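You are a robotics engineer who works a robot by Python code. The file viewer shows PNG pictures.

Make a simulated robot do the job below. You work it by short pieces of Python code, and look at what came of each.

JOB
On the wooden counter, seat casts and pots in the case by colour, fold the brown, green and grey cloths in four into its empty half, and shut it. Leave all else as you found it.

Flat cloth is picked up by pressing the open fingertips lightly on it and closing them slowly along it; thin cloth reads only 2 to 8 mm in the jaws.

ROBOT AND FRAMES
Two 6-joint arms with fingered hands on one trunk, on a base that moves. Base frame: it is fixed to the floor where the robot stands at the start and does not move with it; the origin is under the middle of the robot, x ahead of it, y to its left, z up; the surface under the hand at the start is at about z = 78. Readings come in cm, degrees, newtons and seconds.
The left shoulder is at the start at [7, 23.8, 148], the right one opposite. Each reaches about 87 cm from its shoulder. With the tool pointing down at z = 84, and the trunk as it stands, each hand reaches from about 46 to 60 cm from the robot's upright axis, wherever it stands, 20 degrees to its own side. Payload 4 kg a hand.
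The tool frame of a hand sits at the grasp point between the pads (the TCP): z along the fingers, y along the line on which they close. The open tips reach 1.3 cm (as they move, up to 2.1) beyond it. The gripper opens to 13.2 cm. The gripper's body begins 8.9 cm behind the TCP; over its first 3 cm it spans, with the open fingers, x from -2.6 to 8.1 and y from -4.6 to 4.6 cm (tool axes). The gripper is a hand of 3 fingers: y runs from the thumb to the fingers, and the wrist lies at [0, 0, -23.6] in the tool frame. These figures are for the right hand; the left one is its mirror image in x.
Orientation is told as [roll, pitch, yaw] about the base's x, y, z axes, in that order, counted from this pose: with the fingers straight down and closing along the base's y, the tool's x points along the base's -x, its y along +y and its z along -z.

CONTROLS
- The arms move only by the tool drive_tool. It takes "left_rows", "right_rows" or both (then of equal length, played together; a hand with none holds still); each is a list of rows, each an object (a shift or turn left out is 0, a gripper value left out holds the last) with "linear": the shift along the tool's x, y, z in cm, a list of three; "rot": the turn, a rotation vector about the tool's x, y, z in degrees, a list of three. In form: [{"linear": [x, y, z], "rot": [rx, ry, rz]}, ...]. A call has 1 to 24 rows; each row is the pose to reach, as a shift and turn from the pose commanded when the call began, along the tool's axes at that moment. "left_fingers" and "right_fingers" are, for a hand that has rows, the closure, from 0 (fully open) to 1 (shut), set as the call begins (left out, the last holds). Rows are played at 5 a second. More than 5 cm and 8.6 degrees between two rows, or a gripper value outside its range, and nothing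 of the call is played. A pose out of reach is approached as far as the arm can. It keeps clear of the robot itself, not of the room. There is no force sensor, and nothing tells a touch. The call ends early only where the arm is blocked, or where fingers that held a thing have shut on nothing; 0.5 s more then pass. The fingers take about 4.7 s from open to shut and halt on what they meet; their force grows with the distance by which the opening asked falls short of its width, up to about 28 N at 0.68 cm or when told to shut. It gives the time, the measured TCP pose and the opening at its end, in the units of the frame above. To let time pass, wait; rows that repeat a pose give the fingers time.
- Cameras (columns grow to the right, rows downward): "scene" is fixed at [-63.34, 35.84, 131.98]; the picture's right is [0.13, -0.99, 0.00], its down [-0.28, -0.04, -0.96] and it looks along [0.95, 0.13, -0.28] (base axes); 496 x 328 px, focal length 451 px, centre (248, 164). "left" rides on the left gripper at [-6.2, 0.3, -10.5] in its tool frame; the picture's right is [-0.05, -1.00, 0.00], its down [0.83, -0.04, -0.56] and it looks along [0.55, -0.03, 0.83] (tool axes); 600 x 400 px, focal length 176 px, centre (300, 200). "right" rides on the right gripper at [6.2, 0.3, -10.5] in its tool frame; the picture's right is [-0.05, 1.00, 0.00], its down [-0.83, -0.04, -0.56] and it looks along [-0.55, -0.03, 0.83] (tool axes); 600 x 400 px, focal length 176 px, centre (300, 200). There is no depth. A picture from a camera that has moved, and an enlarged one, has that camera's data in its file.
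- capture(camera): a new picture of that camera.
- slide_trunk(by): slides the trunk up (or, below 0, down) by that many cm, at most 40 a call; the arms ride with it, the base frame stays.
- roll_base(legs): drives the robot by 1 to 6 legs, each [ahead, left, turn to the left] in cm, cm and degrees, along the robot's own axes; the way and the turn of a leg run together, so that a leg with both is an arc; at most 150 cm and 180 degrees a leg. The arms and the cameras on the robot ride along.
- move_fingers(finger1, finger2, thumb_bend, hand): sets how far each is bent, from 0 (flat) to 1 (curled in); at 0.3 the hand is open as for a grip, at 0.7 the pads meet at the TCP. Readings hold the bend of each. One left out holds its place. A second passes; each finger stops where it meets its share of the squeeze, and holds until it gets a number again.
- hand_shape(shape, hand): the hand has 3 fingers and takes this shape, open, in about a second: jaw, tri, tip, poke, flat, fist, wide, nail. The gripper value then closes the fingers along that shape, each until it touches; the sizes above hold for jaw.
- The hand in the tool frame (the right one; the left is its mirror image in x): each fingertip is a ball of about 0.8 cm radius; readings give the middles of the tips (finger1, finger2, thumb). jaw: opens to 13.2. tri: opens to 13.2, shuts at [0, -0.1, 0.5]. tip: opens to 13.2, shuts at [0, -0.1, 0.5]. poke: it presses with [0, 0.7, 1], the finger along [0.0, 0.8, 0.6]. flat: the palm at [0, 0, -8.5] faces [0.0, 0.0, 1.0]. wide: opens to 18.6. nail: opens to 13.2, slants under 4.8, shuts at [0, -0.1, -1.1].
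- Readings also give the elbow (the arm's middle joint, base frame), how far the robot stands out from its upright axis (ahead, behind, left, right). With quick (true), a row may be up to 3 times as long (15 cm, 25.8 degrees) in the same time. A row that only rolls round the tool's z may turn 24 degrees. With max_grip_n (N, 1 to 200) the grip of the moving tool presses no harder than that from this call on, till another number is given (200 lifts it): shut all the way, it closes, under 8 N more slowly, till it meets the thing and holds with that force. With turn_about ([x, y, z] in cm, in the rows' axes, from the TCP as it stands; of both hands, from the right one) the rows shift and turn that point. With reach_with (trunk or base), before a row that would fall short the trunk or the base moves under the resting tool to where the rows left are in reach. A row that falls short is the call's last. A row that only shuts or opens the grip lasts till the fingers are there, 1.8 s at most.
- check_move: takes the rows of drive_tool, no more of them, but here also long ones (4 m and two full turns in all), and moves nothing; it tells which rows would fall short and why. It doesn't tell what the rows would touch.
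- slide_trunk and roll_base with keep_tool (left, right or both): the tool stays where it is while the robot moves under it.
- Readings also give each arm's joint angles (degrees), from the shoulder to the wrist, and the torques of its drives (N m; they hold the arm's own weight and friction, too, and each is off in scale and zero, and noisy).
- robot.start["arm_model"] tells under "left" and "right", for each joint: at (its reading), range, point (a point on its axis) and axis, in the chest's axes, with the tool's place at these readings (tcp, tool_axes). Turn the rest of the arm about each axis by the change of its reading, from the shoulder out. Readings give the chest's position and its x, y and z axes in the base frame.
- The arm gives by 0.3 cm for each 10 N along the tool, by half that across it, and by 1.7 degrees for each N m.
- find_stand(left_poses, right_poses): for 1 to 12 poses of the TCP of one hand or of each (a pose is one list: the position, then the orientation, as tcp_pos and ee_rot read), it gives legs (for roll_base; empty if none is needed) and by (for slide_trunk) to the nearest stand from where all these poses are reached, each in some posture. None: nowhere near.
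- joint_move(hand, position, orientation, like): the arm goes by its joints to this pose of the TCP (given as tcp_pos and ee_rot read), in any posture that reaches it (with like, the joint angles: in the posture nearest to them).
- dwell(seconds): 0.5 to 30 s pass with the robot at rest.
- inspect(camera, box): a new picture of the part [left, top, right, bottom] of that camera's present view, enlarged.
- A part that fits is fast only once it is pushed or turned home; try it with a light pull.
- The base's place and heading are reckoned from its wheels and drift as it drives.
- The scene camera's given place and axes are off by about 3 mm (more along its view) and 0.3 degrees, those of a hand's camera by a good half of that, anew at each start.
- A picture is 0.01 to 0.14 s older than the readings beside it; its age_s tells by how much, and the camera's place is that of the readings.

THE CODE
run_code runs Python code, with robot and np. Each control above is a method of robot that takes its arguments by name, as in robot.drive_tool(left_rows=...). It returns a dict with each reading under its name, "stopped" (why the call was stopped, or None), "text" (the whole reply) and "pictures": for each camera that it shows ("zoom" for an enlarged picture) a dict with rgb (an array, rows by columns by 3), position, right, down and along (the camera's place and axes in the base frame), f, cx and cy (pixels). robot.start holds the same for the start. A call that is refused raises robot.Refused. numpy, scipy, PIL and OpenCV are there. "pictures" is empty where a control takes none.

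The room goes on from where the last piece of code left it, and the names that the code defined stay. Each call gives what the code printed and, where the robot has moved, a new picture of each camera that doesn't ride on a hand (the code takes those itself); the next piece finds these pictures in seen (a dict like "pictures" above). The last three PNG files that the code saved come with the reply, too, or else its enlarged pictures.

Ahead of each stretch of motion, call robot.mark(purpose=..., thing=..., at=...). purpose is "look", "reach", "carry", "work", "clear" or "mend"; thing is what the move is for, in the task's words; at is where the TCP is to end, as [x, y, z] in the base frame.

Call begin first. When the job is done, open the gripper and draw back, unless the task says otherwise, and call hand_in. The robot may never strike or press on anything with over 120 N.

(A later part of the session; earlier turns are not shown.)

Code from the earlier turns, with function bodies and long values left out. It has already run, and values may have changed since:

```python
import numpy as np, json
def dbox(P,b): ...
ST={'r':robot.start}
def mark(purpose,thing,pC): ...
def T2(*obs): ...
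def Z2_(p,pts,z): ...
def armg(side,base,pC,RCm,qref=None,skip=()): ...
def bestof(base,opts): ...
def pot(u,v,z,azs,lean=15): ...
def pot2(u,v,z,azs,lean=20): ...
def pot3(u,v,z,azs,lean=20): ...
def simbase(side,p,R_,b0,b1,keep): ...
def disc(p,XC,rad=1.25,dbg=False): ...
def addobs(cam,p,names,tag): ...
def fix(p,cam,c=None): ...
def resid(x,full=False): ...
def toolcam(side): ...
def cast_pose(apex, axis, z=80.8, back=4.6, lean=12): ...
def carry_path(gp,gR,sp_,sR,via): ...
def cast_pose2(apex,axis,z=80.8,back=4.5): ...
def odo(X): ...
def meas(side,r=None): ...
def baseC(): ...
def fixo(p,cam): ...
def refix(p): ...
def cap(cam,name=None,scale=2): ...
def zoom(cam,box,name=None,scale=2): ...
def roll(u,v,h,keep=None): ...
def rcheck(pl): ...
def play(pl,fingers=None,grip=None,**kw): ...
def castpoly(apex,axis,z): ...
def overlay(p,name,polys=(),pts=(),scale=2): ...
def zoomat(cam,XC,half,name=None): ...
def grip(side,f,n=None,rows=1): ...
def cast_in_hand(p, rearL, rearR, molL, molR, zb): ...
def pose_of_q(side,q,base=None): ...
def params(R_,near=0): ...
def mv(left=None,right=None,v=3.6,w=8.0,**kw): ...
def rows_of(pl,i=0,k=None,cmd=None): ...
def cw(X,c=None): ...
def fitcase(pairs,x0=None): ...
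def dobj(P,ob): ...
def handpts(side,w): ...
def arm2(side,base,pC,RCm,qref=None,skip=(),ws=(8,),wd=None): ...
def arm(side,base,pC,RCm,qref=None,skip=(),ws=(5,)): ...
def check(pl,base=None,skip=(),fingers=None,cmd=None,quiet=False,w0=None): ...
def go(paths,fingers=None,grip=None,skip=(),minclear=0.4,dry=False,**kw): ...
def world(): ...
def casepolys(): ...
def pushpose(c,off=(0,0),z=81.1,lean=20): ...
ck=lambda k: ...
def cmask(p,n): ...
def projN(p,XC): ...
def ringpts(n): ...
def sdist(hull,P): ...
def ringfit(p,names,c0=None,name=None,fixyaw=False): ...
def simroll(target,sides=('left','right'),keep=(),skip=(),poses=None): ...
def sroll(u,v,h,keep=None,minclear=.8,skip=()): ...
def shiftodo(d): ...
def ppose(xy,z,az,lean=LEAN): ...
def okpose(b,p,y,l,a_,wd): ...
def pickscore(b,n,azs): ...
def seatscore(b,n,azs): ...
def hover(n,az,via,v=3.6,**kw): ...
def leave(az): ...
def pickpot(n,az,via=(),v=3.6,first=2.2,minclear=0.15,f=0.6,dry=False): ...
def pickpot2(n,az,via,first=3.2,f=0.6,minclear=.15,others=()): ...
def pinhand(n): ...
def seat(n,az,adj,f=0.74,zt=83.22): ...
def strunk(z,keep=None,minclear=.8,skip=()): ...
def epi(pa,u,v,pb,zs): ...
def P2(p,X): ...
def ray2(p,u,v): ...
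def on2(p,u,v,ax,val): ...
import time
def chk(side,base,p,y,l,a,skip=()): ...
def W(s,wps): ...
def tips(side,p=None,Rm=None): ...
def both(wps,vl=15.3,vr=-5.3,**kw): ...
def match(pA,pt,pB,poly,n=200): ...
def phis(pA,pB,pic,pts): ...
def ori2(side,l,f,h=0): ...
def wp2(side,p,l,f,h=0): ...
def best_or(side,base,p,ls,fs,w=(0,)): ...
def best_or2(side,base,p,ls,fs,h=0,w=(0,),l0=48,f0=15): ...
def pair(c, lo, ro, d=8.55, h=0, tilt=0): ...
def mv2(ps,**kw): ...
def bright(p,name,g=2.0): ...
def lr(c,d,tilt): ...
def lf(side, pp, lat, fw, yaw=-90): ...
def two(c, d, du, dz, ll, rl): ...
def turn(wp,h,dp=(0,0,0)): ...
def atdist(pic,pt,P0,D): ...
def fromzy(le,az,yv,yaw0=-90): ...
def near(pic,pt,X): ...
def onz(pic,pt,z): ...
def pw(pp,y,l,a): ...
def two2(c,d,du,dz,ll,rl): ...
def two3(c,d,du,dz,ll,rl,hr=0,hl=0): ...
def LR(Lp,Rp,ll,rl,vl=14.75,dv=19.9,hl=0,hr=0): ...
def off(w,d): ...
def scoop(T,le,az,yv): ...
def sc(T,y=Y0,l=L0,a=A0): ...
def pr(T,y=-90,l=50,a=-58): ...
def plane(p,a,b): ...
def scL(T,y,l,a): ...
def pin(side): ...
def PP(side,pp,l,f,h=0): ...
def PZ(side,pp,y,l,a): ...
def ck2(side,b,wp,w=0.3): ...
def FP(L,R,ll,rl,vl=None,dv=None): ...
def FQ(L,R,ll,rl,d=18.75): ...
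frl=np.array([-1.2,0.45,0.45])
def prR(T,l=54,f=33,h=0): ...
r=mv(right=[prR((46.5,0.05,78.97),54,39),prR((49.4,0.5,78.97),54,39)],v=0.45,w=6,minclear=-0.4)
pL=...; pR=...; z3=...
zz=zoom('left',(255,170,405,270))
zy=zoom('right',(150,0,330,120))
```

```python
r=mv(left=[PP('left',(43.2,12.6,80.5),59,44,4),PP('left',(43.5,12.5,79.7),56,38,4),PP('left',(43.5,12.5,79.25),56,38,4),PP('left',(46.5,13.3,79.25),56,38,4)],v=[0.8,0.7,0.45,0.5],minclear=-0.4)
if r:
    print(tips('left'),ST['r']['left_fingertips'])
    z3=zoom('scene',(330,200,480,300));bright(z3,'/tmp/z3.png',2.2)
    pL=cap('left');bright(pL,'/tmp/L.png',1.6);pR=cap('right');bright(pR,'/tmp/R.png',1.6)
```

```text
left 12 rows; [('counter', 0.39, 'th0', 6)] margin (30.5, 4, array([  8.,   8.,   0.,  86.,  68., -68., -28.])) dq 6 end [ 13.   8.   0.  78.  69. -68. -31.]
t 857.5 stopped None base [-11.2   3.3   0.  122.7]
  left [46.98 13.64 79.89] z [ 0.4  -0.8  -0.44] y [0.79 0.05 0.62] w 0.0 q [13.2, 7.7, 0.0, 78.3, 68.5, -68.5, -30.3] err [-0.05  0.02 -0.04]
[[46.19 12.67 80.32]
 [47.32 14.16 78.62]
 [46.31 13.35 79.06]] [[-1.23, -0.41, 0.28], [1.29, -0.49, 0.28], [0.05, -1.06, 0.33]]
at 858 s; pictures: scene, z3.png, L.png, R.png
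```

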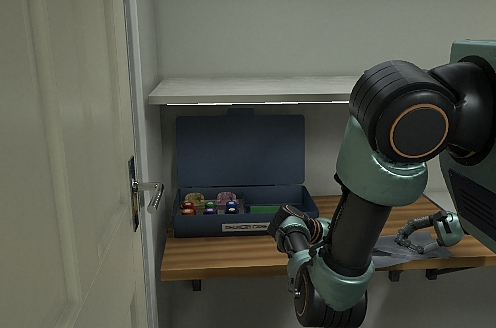

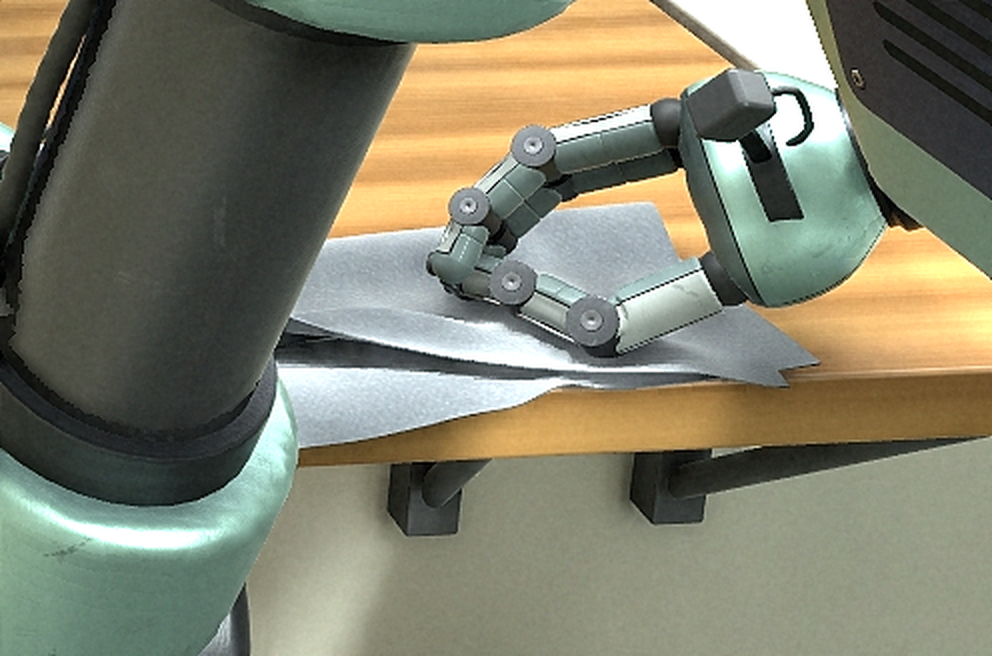

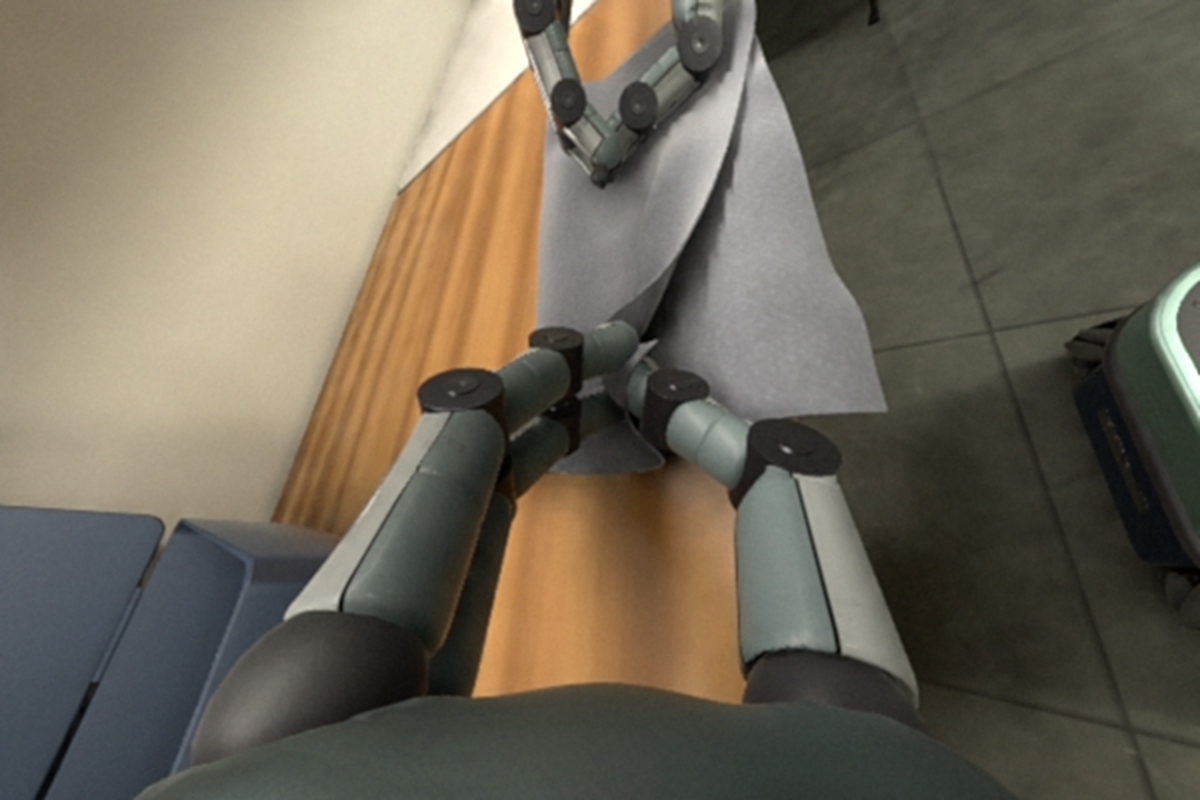

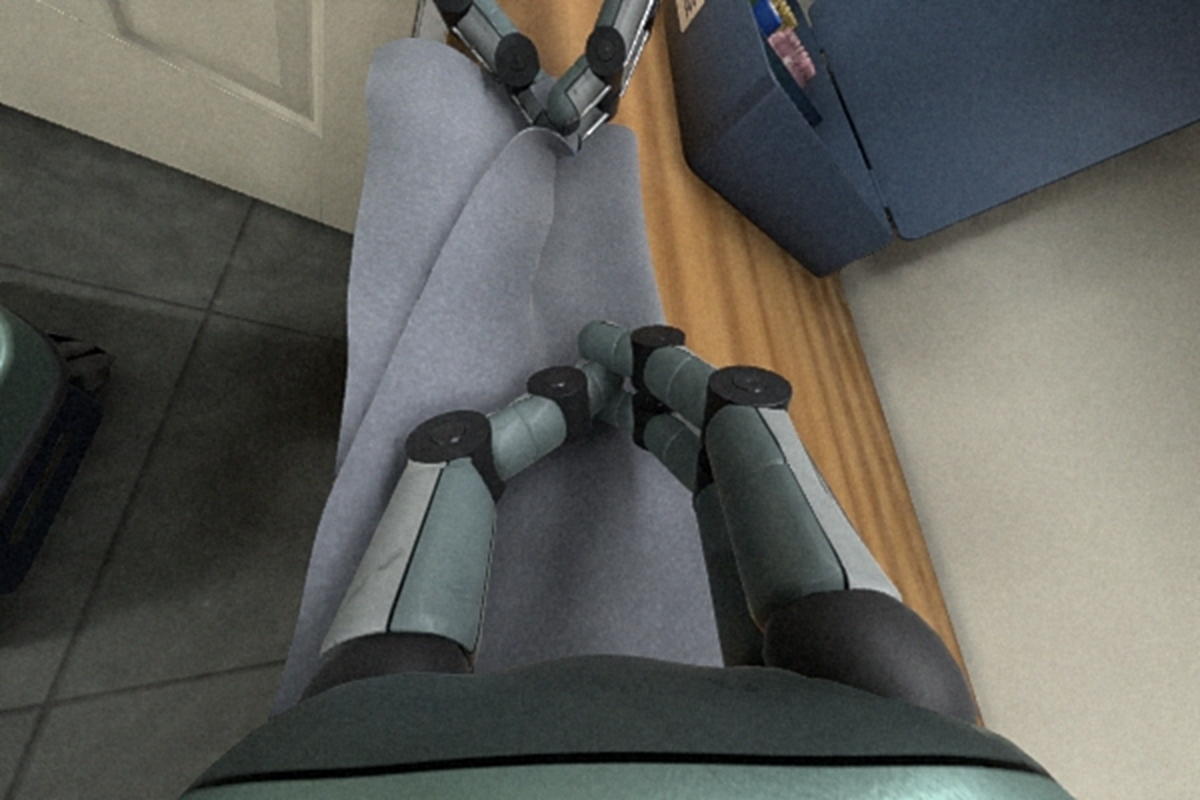

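```python
print('BL',T2((pL,886,411),(pR,366,95)),match(pL,(886,411),pR,[(415,38),(378,45),(367,80),(366,120),(360,180)]))
print('left edge',[on2(pL,*p,2,78.15).round(1) for p in [(790,416),(760,420)]],'foldL',on2(pR,634,128,2,79.3).round(1))
mark('work','grey cloth',(40.6,12.4,80.2))
r=mv(left=[PP('left',(46.4,13.1,81.5),57,38,4),PP('left',(44.3,12.3,85.3),59,40,6),PP('left',(41.9,12.3,83.0),62,48,8),PP('left',(40.7,12.3,80.4),64,55,10)],v=1.1,minclear=-0.4)
if r:
    time.sleep(0.3)
    z3=zoom('scene',(330,200,480,300));bright(z3,'/tmp/z3.png',2.2)
    pL=cap('left');bright(pL,'/tmp/L.png',1.6);pR=cap('right');bright(pR,'/tmp/R.png',1.6)
```

```text
BL (array([39.52, 14.23, 74.97]), [0.17, 0.17]) (array([39.52, 14.44, 75.63]), 0.13, (np.float64(368.0), np.float64(77.0)))
left edge [array([41.6, 15.1, 78.2]), array([42.4, 15.1, 78.2])] foldL [51.7 17.7 79.3]
left 13 rows; [('counter', 0.71, 'th0', 1)] margin (30.9, 1, array([ 13.,   8.,   0.,  78.,  69., -69., -30.])) dq 6 end [ -2.   9.   0.  90.  83. -59. -51.]
t 861.4 stopped None base [-11.2   3.3   0.  122.7]
  left [41.1  12.66 81.08] z [ 0.51 -0.82 -0.25] y [0.57 0.1  0.82] w 0.0 q [-2.1, 8.4, 0.0, 90.5, 82.4, -58.9, -50.6] err [ 0.09 -0.   -0.11]
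at 861 s; pictures: scene, z3.png, L.png, R.png
```

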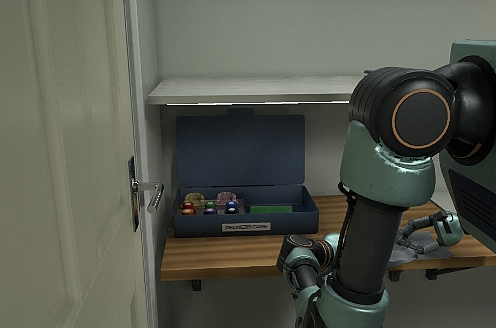

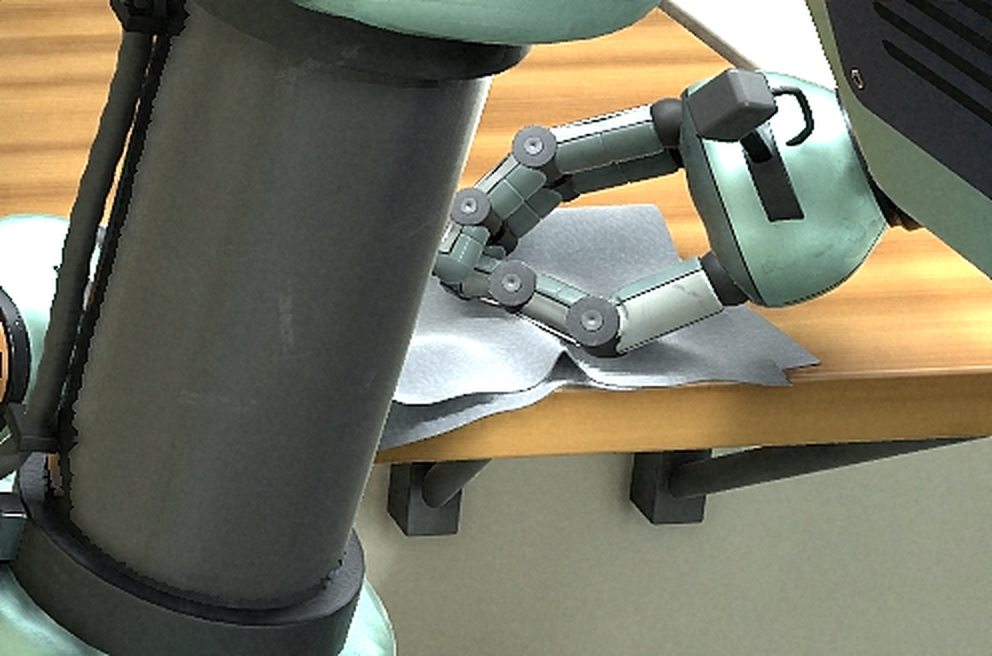

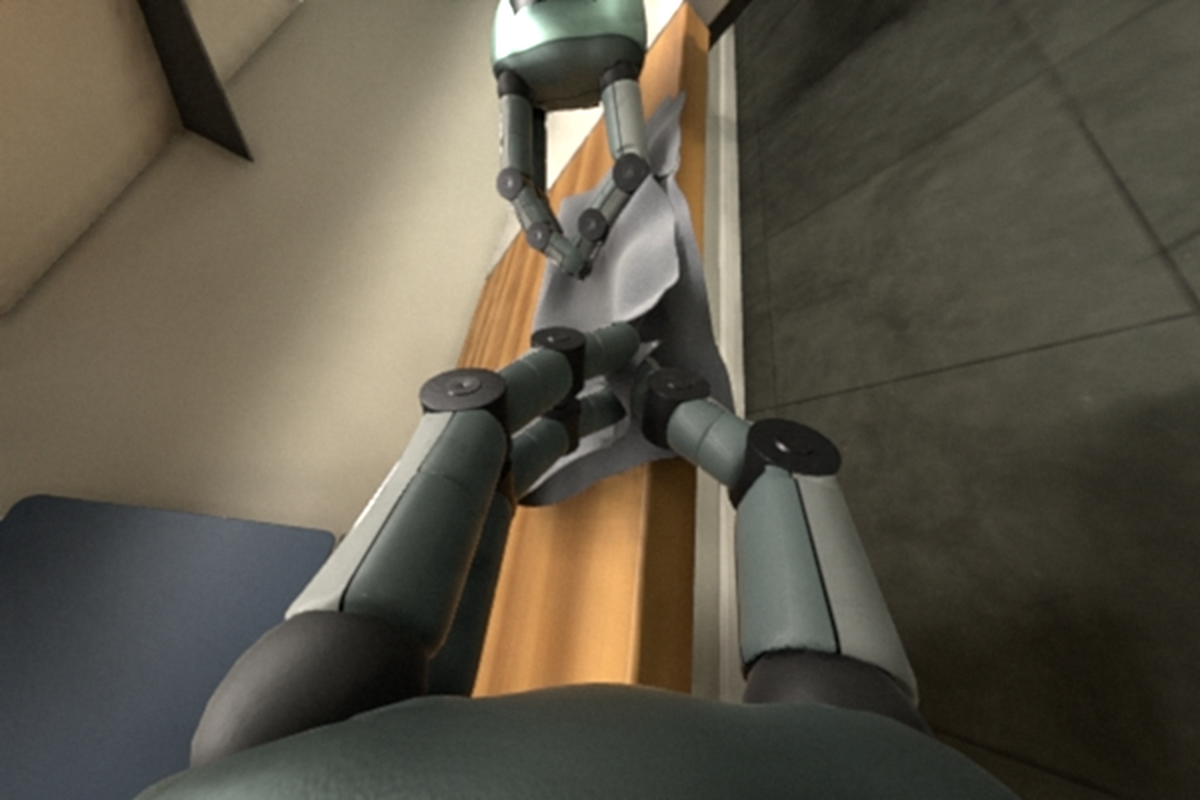

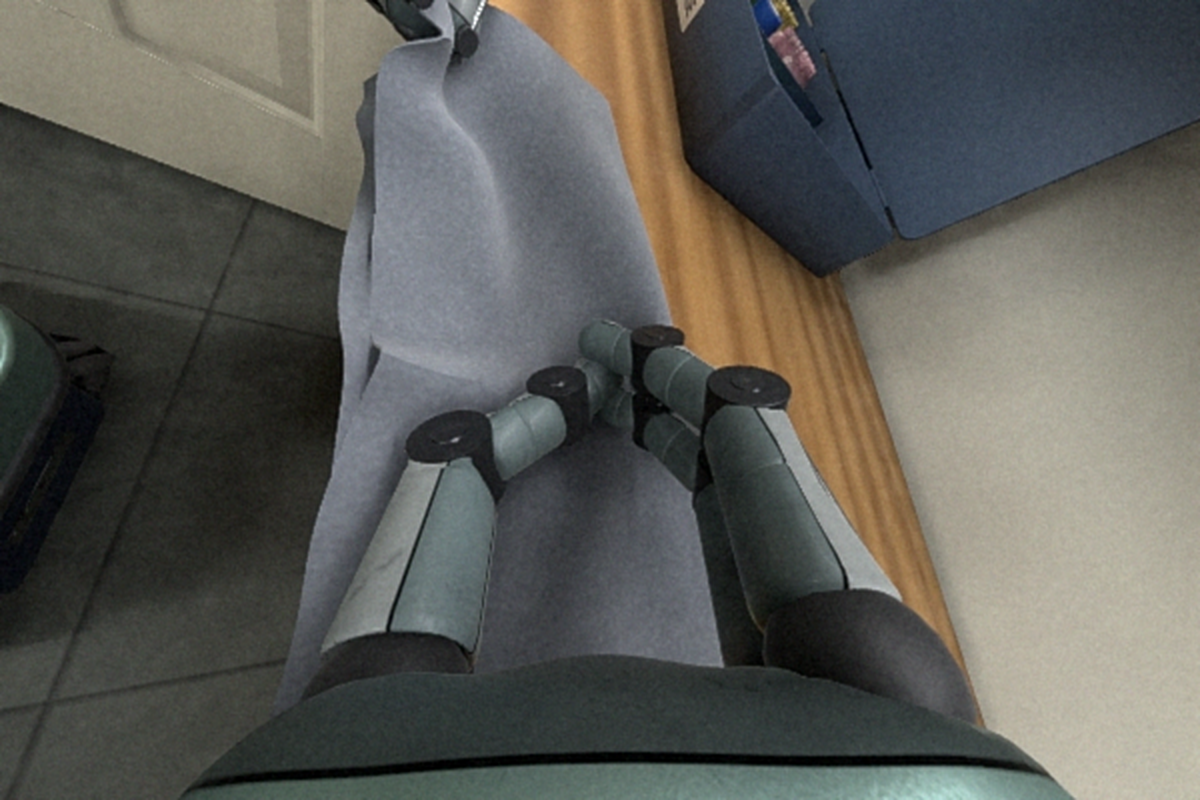

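```python
zz=zoom('left',(250,170,400,270));bright(zz,'/tmp/zz.png',2.2)
zy=zoom('right',(150,0,330,120));bright(zy,'/tmp/zy.png',2.0)
print('fold',on2(pR,607,100,2,79.3).round(1),T2((pR,607,100),(pL,520,502)))
print('hem',[on2(z3,*p,0,40.6).round(1) for p in [(385,450),(450,430),(520,405)]])
print('left edge',[on2(pL,*p,2,78.15).round(1) for p in [(645,462),(600,482),(565,502),(540,506)]])
```

```text
fold [49.8 18.1 79.3] (array([49.11, 16.49, 79.73]), [0.26, 0.26])
hem [array([40.6,  7.1, 76.3]), array([40.6,  4.7, 77. ]), array([40.6,  2.1, 77.9])]
left edge [array([41.7, 14.8, 78.2]), array([44.4, 15.4, 78.2]), array([47. , 16.2, 78.2]), array([49.4, 16.4, 78.2])]
at 861 s; pictures: zz.png, zy.png
```

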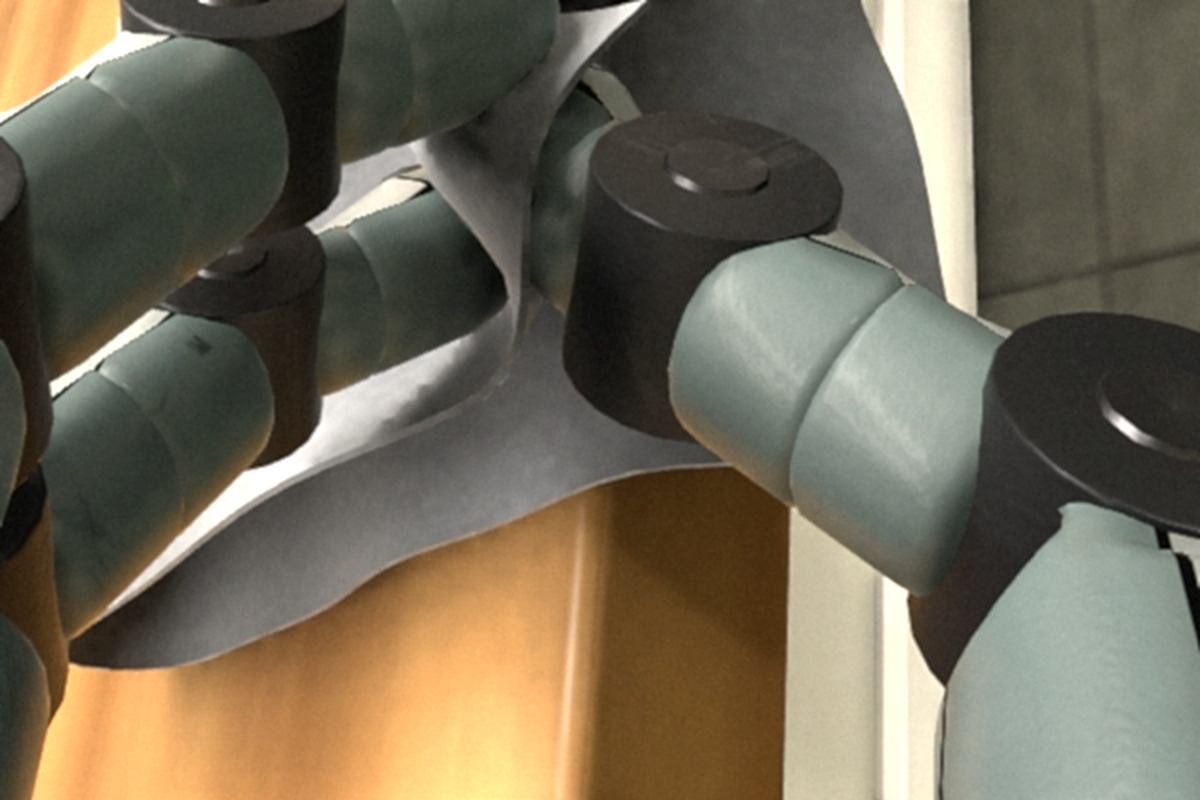

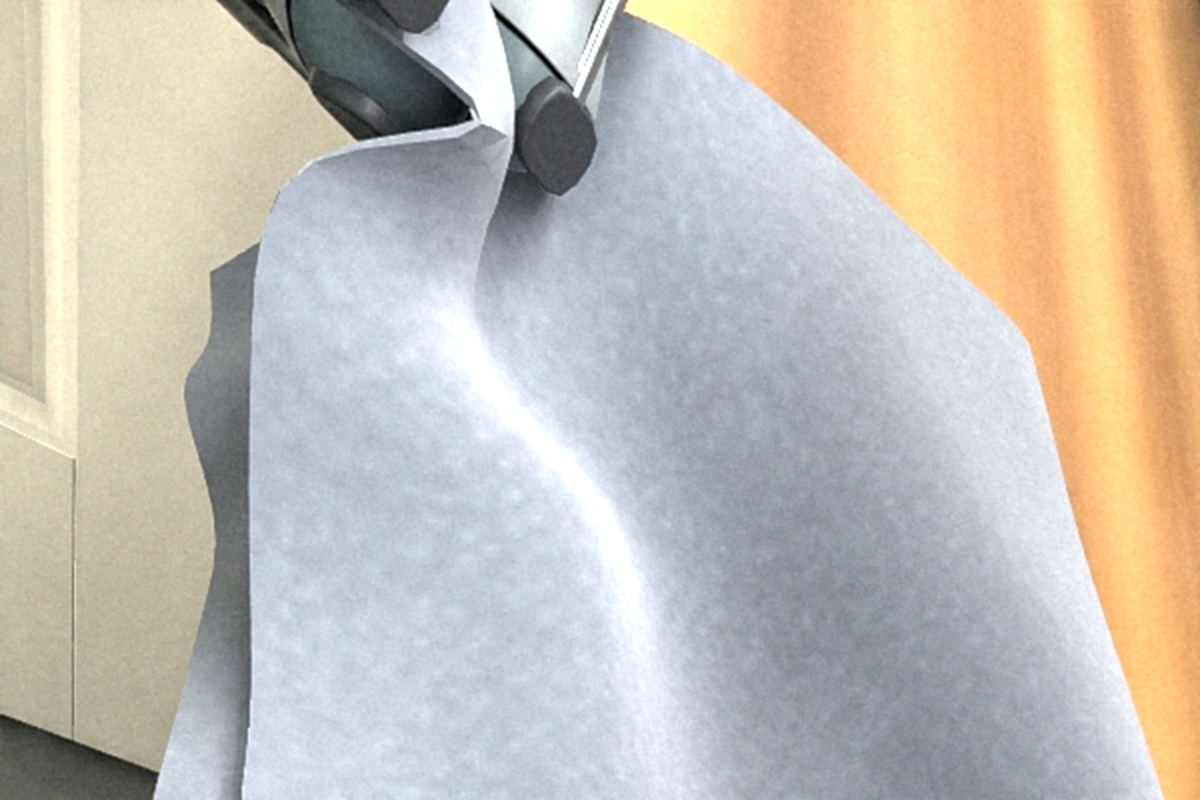

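```python
w_=PP('left',(39.9,12.25,79.4),66,56,10)
r=mv(left=[w_],v=0.7,minclear=0.2)
if r:
    r=grip('left',1-1.6/13.2)
    mark('reach','grey cloth',(39.3,12.9,78.8))
    r=mv(left=[off(w_,(-0.9,1.6,0.0)),off(w_,(-2.6,3.6,0.5))],v=1.1,minclear=0.2)
if r:
    r=mv(left=[((33.8,17.9,81.3),-25,68,-46),((34.5,16.2,78.2),40,82,-35),((35.4,15.0,76.8),62,90,-29)],fingers={'left':1-4.6/13.2},w=8.4)
if r:
    time.sleep(0.3)
    z3=zoom('scene',(330,200,480,300));bright(z3,'/tmp/z3.png',2.2)
    pL=cap('left');bright(pL,'/tmp/L.png',1.6);pR=cap('right');bright(pR,'/tmp/R.png',1.6)
```

```text
left 3 rows; [('counter', 1.33, 'th0', 3)] margin (31.7, 1, array([ -2.,   9.,   0.,  90.,  83., -59., -52.])) dq 4 end [ -2.   9.   0.  88.  86. -60. -56.]
t 862.5 stopped None base [-11.2   3.3   0.  122.7]
  left [40.27 12.65 80.1 ] z [ 0.49 -0.84 -0.22] y [0.55 0.1  0.83] w 0.0 q [-2.4, 8.7, 0.0, 87.8, 86.4, -59.8, -56.0] err [ 0.08  0.03 -0.09]
t 863.8 left w 1.68 tips [[-1.19, 1.6, 0.49], [1.25, 1.63, 0.47], [0.04, -1.66, 0.4]] pos [40.26 12.65 80.11]
left 6 rows; [('counter', 1.52, 'th0', 1)] margin (32.3, 1, array([ -2.,   9.,   0.,  88.,  87., -60., -56.])) dq 2 end [ -7.  16.   0.  92.  93. -59. -57.]
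t 865.5 stopped None base [-11.2   3.3   0.  122.7]
  left [37.66 16.24 80.6 ] z [ 0.49 -0.84 -0.22] y [0.55 0.1  0.83] w 1.68 q [-7.2, 15.5, 0.0, 92.1, 93.4, -58.8, -56.5] err [ 0.07  0.03 -0.09]
left 21 rows; [] margin (16.1, 21, array([-21.,  -1.,   0.,  88., 124., -36.,  50.])) dq 10 end [-21.  -1.   0.  88. 124. -36.  50.]
t 870.9 stopped None base [-11.2   3.3   0.  122.7]
  left [35.44 15.01 76.68] z [ 0.87 -0.49 -0.  ] y [-0.01 -0.02 -1.  ] w 4.58 q [-21.3, -0.8, 0.0, 88.4, 124.1, -36.3, 50.1] err [ 0.04  0.01 -0.12]
at 874 s; pictures: scene, z3.png, L.png, R.png
```

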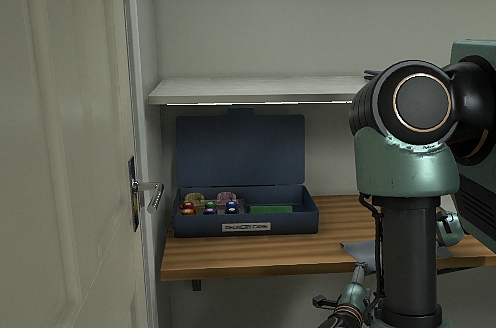

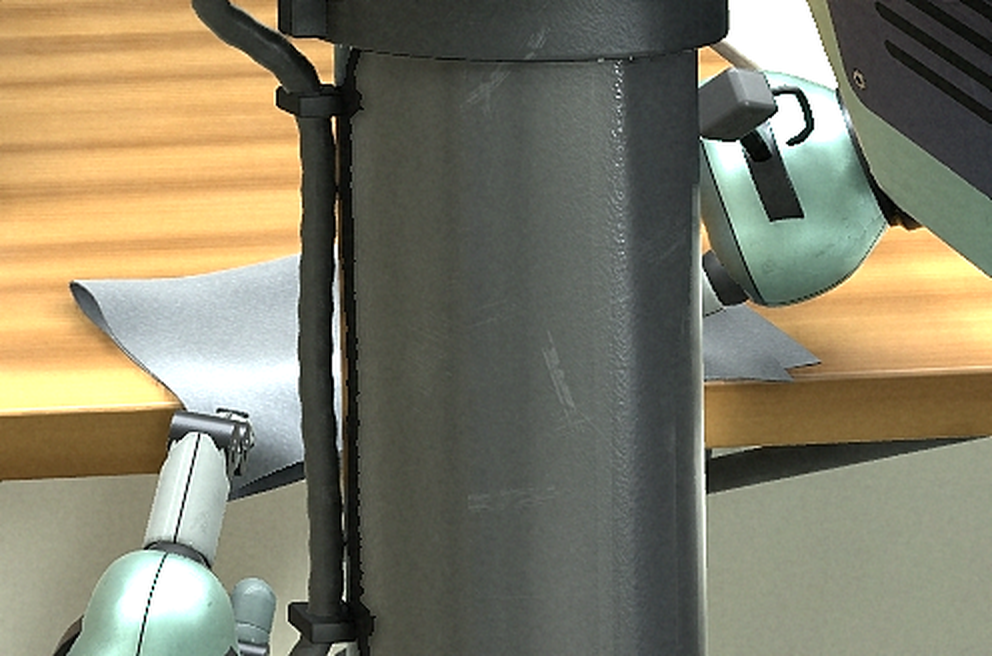

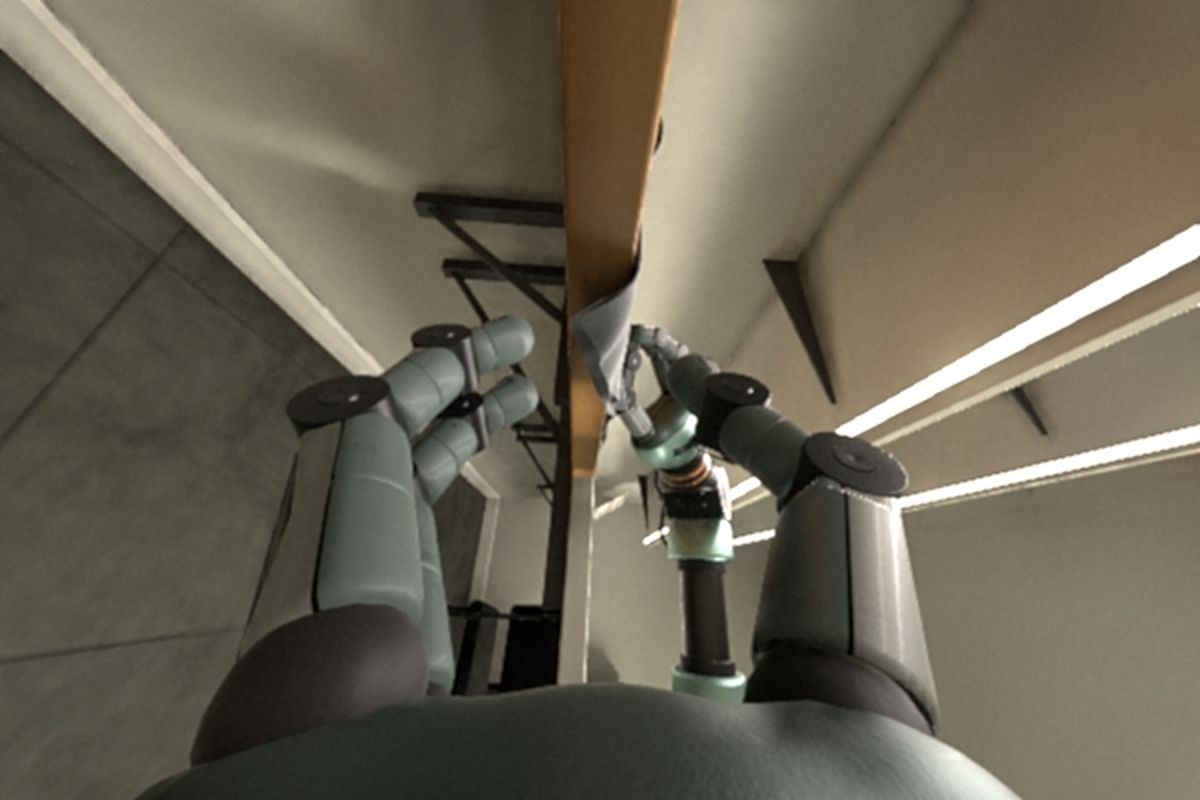

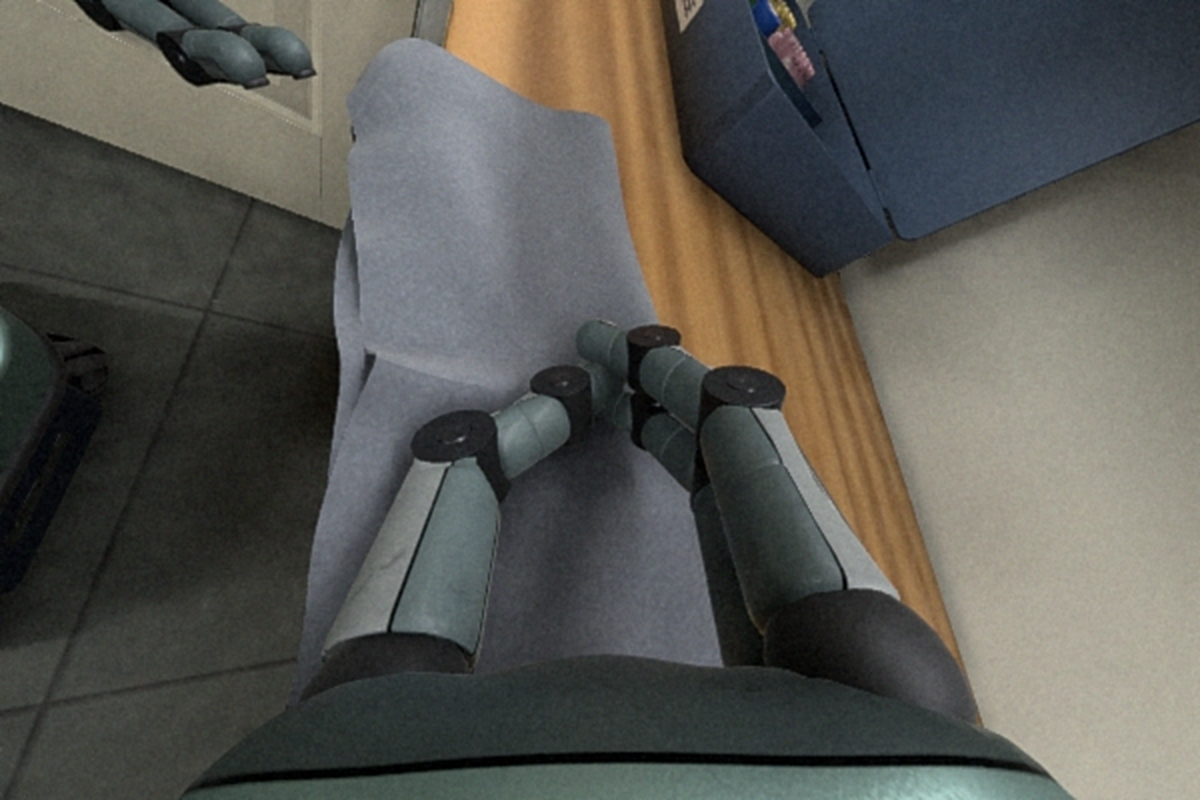

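```python
zz=zoom('left',(255,115,360,185));bright(zz,'/tmp/zz.png',1.9)
zy=zoom('right',(150,5,270,85));bright(zy,'/tmp/zy.png',2.0)
z3=zoom('scene',(335,235,410,285));bright(z3,'/tmp/z3.png',2.4)
```

```text
at 878 s; pictures: zz.png, zy.png, z3.png
```

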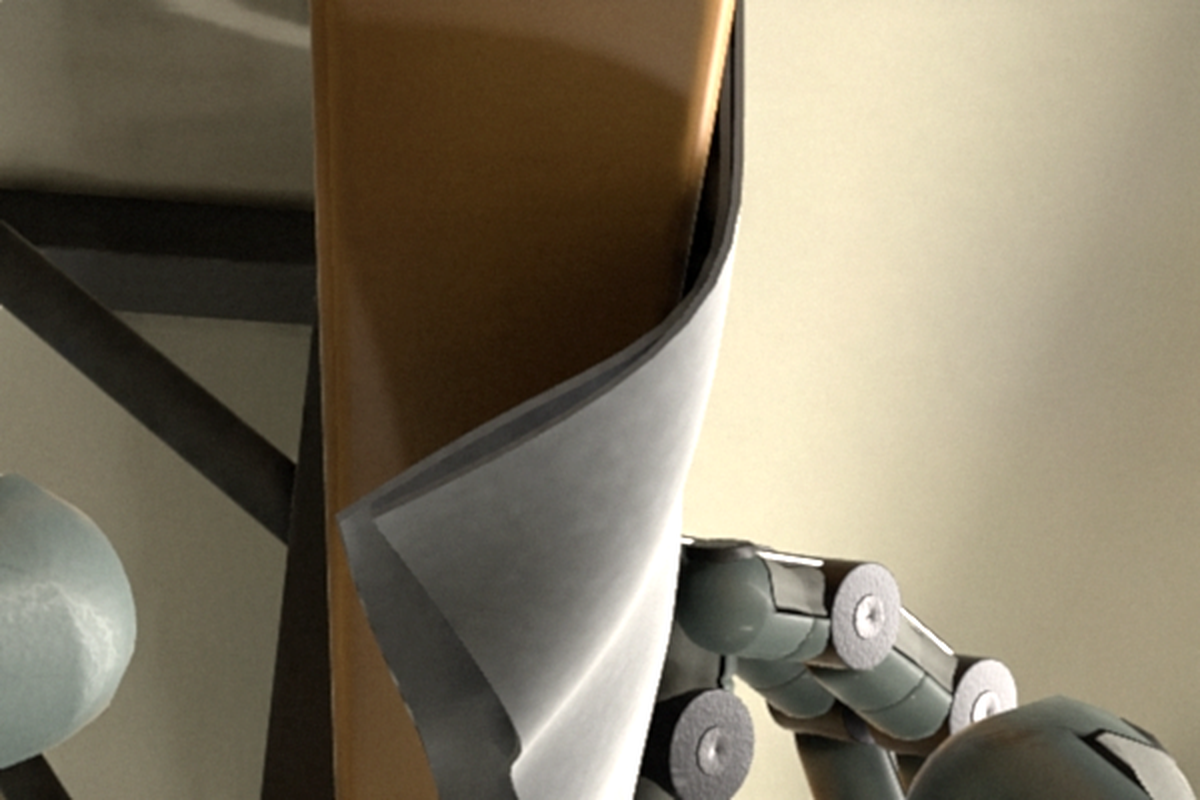

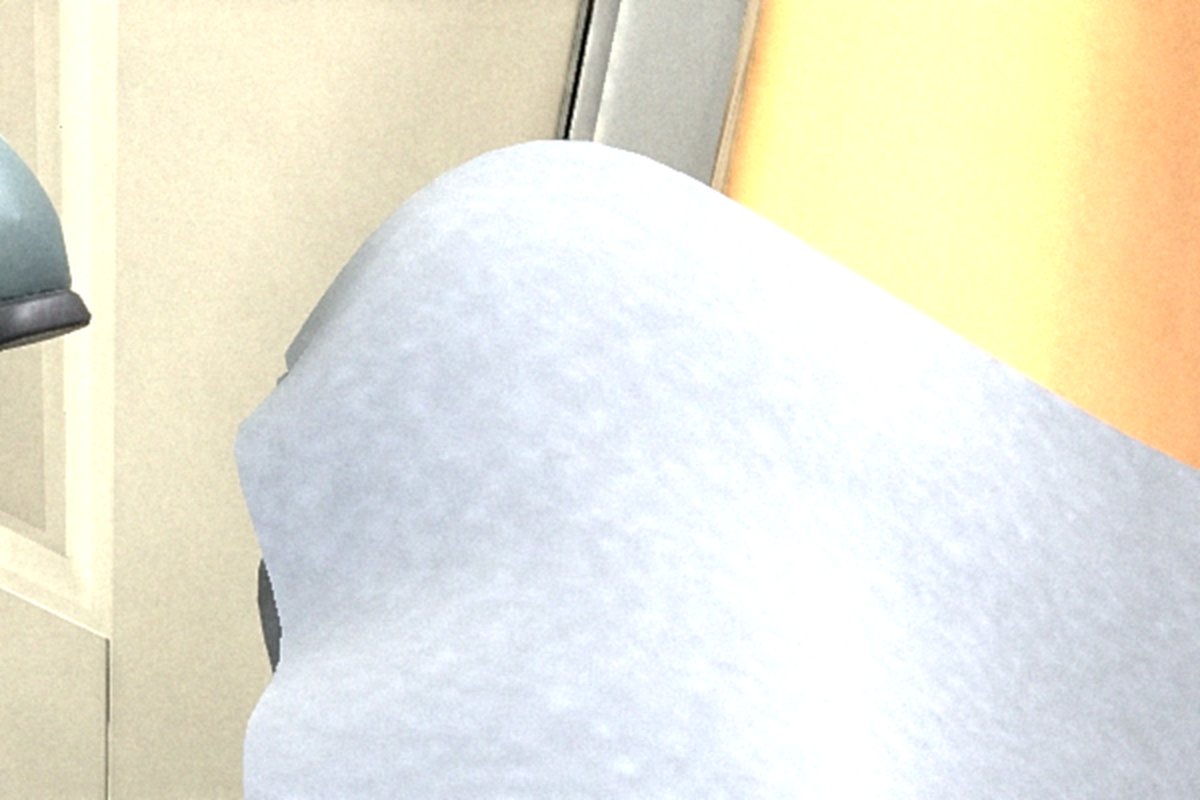

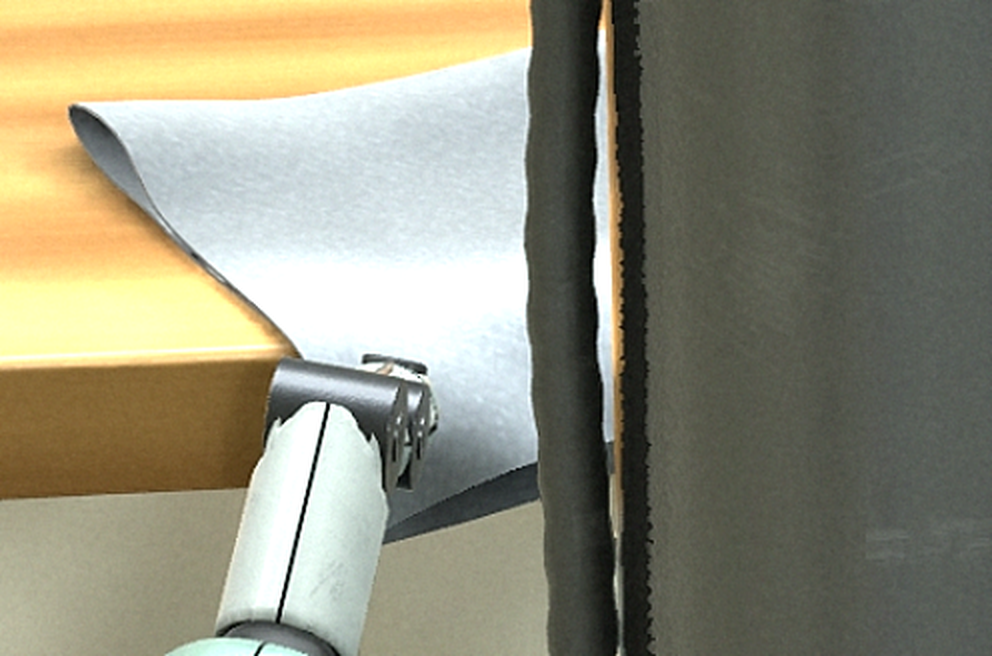

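```python
print('top',T2((zz,375,517),(zy,285,362)),'bot',T2((zz,338,517),(zy,277,382)))
ed=[(285,362),(330,285),(400,205),(470,160),(540,141),(600,143),(660,163),(720,193),(850,272)]
for p in [(480,468),(580,408),(660,345),(715,285),(740,200)]: print(p,match(zz,p,zy,ed))
print('hem',T2((zz,512,765),(zy,235,440)))
print('face',on2(zz,690,250,2,78),on2(zy,722,190,2,78),'fold',T2((z3,70,108),(pR,608,120)))
b=baseC()
for w_ in [((38.2,13.7,76.4),62,90,-28),((40.2,12.9,76.4),62,90,-26),((39.4,12.9,79.6),60,90,-27),((39.3,12.9,78.8),60,90,-30)]: print(ck2('left',b,w_,4.6))
```

```text
top (array([39.31, 13.7 , 75.53]), [0.13, 0.13]) bot (array([39.25, 13.76, 75.27]), [0.15, 0.15])
(480, 468) (array([39.59, 13.84, 76.22]), 0.0, (np.float64(322.0), np.float64(299.0)))
(580, 408) (array([39.94, 14.18, 76.93]), 0.0, (np.float64(391.0), np.float64(216.0)))
(660, 345) (array([40.34, 14.44, 77.48]), 0.01, (np.float64(464.0), np.float64(164.0)))
(715, 285) (array([40.79, 14.63, 77.87]), 0.0, (np.float64(541.0), np.float64(141.0)))
(740, 200) (array([41.34, 14.95, 78.01]), 0.0, (np.float64(627.0), np.float64(152.0)))
hem (array([39.3 , 10.75, 76.81]), [0.29, 0.29])
face [43.52 12.43 78.  ] [42.04 15.33 78.  ] fold (array([49.83, 16.66, 79.09]), [0.17, 0.17])
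(11.3, 'counter', 2.17, 'f0')
(7.1, 'counter', 0.95, 'f0')
(6.8, 'counter', 0.34, 'f0')
(10.6, 'counter', 0.47, 'f0')
at 878 s; pictures: none, as the robot has not moved
```

```python
r=mv(left=[((38.2,13.7,76.4),62,90,-28),((40.05,12.9,76.6),63,90,-26),((40.05,12.9,78.1),63,90,-26),((39.6,13.0,79.0),63,90,-26),((39.25,13.05,79.9),62,90,-27)],v=[1.6,1.2,0.8,0.6,0.6],minclear=-0.55)
if r:
    time.sleep(0.3)
    zz=zoom('left',(220,130,385,240));bright(zz,'/tmp/zz.png',1.9)
    zy=zoom('right',(120,0,285,110));bright(zy,'/tmp/zy.png',1.6)
    print(tips('left'))
```

```text
left 10 rows; [('counter', -0.22, 'f0', 6)] margin (6.2, 7, array([-16.,  -6.,   0.,  88., 117., -31.,  52.])) dq 4 end [-18.  -5.   0.  92. 113. -31.  57.]
t 882.8 stopped None base [-11.2   3.3   0.  122.7]
  left [39.31 13.13 79.83] z [ 0.89 -0.46 -0.  ] y [ 0.01  0.02 -1.  ] w 4.58 q [-17.9, -5.3, 0.0, 92.0, 112.6, -31.2, 57.2] err [ 0.06  0.08 -0.07]
[[40.35 14.05 76.68]
 [39.24 11.85 76.62]
 [39.68 12.83 83.03]]
at 885 s; pictures: scene, zz.png, zy.png
```

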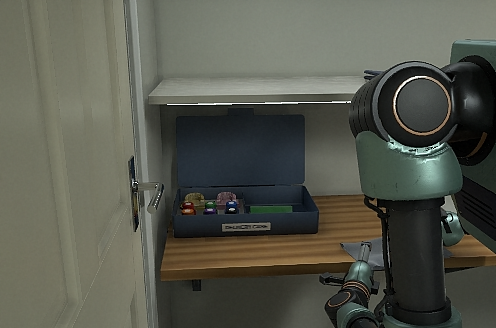

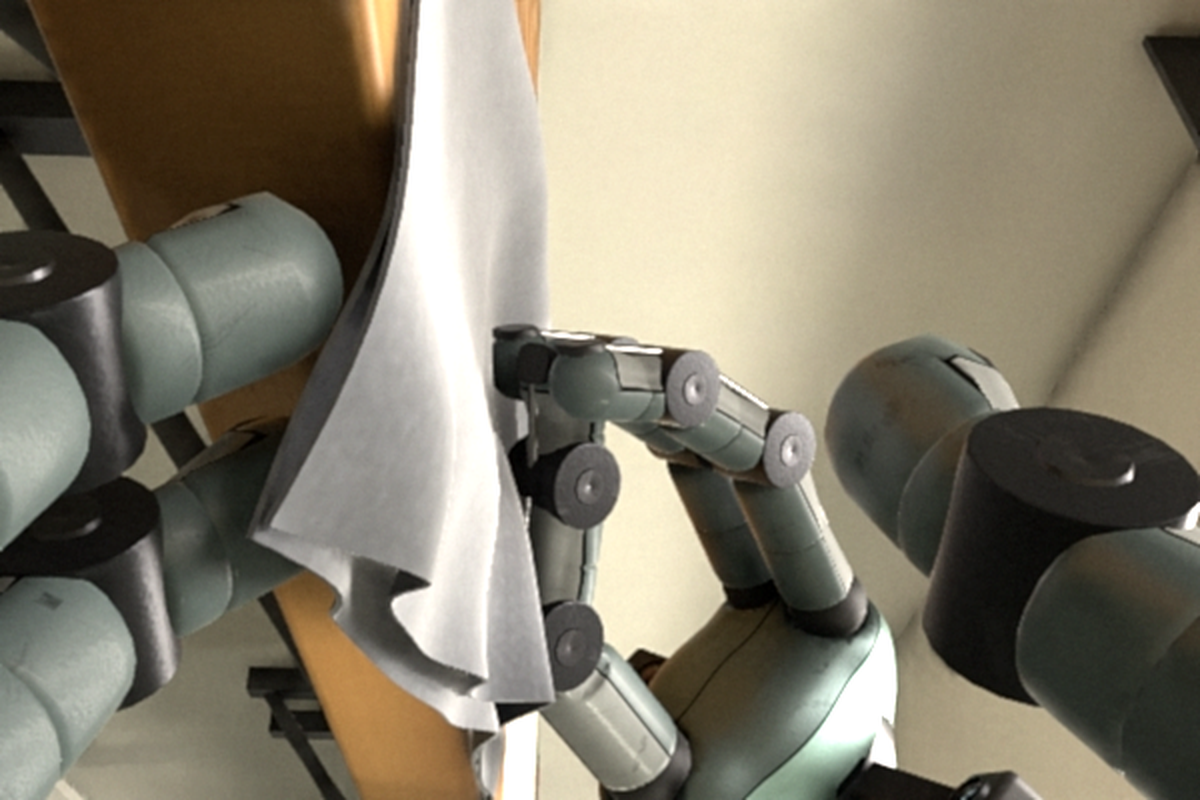

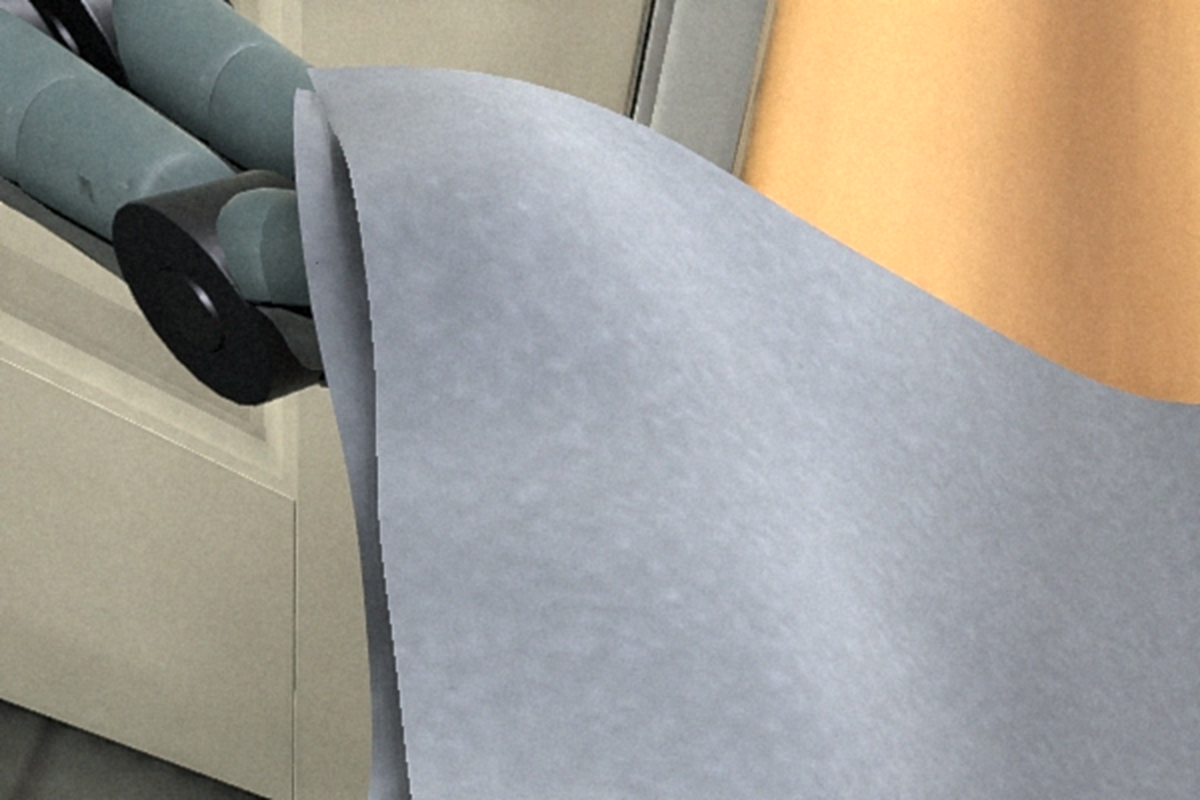

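```python
print('top',T2((zz,272,527),(zy,309,69)),'bot',T2((zz,250,538),(zy,296,90)))
ed=[(309,69),(400,67),(470,72),(560,92),(640,122),(745,183),(850,250)]
for p in [(320,440),(365,330),(395,230),(410,110)]: print(p,match(zz,p,zy,ed))
hm=[(309,69),(340,145),(362,230),(375,340),(380,500),(395,680)]
for p in [(350,555),(430,580)]: print('hem',p,match(zz,p,zy,hm))
```

```text
top (array([38.17, 13.82, 77.09]), [0.18, 0.18]) bot (array([38.1 , 13.73, 76.89]), [0.17, 0.17])
(320, 440) (array([38.73, 14.01, 77.39]), 0.0, (np.float64(362.0), np.float64(68.0)))
(365, 330) (array([39.59, 14.46, 77.74]), 0.0, (np.float64(473.0), np.float64(73.0)))
(395, 230) (array([40.45, 14.77, 77.95]), 0.0, (np.float64(576.0), np.float64(98.0)))
(410, 110) (array([41.56, 15.1 , 78.02]), 0.0, (np.float64(693.0), np.float64(153.0)))
hem (350, 555) (array([39.55, 10.25, 77.08]), 0.0, (np.float64(377.0), np.float64(390.0)))
hem (430, 580) (array([39.66,  9.46, 77.93]), 0.0, (np.float64(376.0), np.float64(368.0)))
at 885 s; pictures: none, as the robot has not moved
```

```python
r=mv(left=[((39.7,12.8,79.7),62,90,-27)],v=0.5,minclear=-0.55)
if r:
    r=mv(left=[((39.6,12.85,78.8),62,90,-27)],fingers={'left':1.0},grip=200,v=0.11,minclear=-0.55)
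if r:
    time.sleep(0.5)
    zz=zoom('left',(220,130,385,240));bright(zz,'/tmp/zz.png',1.9)
    zy=zoom('right',(120,0,285,110));bright(zy,'/tmp/zy.png',1.6)
    print(tips('left'),ST['r']['left_fingertips'])
```

```text
left 3 rows; [('counter', 0.08, 'f0', 3)] margin (6.5, 3, array([-17.,  -6.,   0.,  91., 113., -31.,  56.])) dq 2 end [-17.  -6.   0.  91. 113. -31.  56.]
t 888.5 stopped None base [-11.2   3.3   0.  122.7]
  left [39.7  12.86 79.64] z [ 0.89 -0.46 -0.  ] y [ 0.01  0.02 -1.  ] w 4.58 q [-17.1, -5.7, 0.0, 91.0, 112.7, -31.3, 56.7] err [ 0.    0.06 -0.06]
left 10 rows; [('counter', 0.09, 'f0', 1)] margin (6.6, 1, array([-17.,  -6.,   0.,  91., 113., -31.,  56.])) dq 2 end [-16.  -5.   0.  88. 116. -32.  53.]
t 893.9 stopped None base [-11.2   3.3   0.  122.7]
  left [39.67 12.91 78.75] z [ 0.89 -0.46 -0.  ] y [ 0.01  0.02 -1.  ] w 0.0 q [-16.6, -5.4, 0.0, 88.8, 115.3, -31.9, 53.9] err [ 0.07  0.06 -0.05]
[[40.67 13.8  78.48]
 [39.58 11.59 78.3 ]
 [40.07 12.82 79.17]] [[-1.25, 0.29, 0.48], [1.22, 0.43, 0.52], [-0.11, -0.42, 0.39]]
at 896 s; pictures: scene, zz.png, zy.png
```

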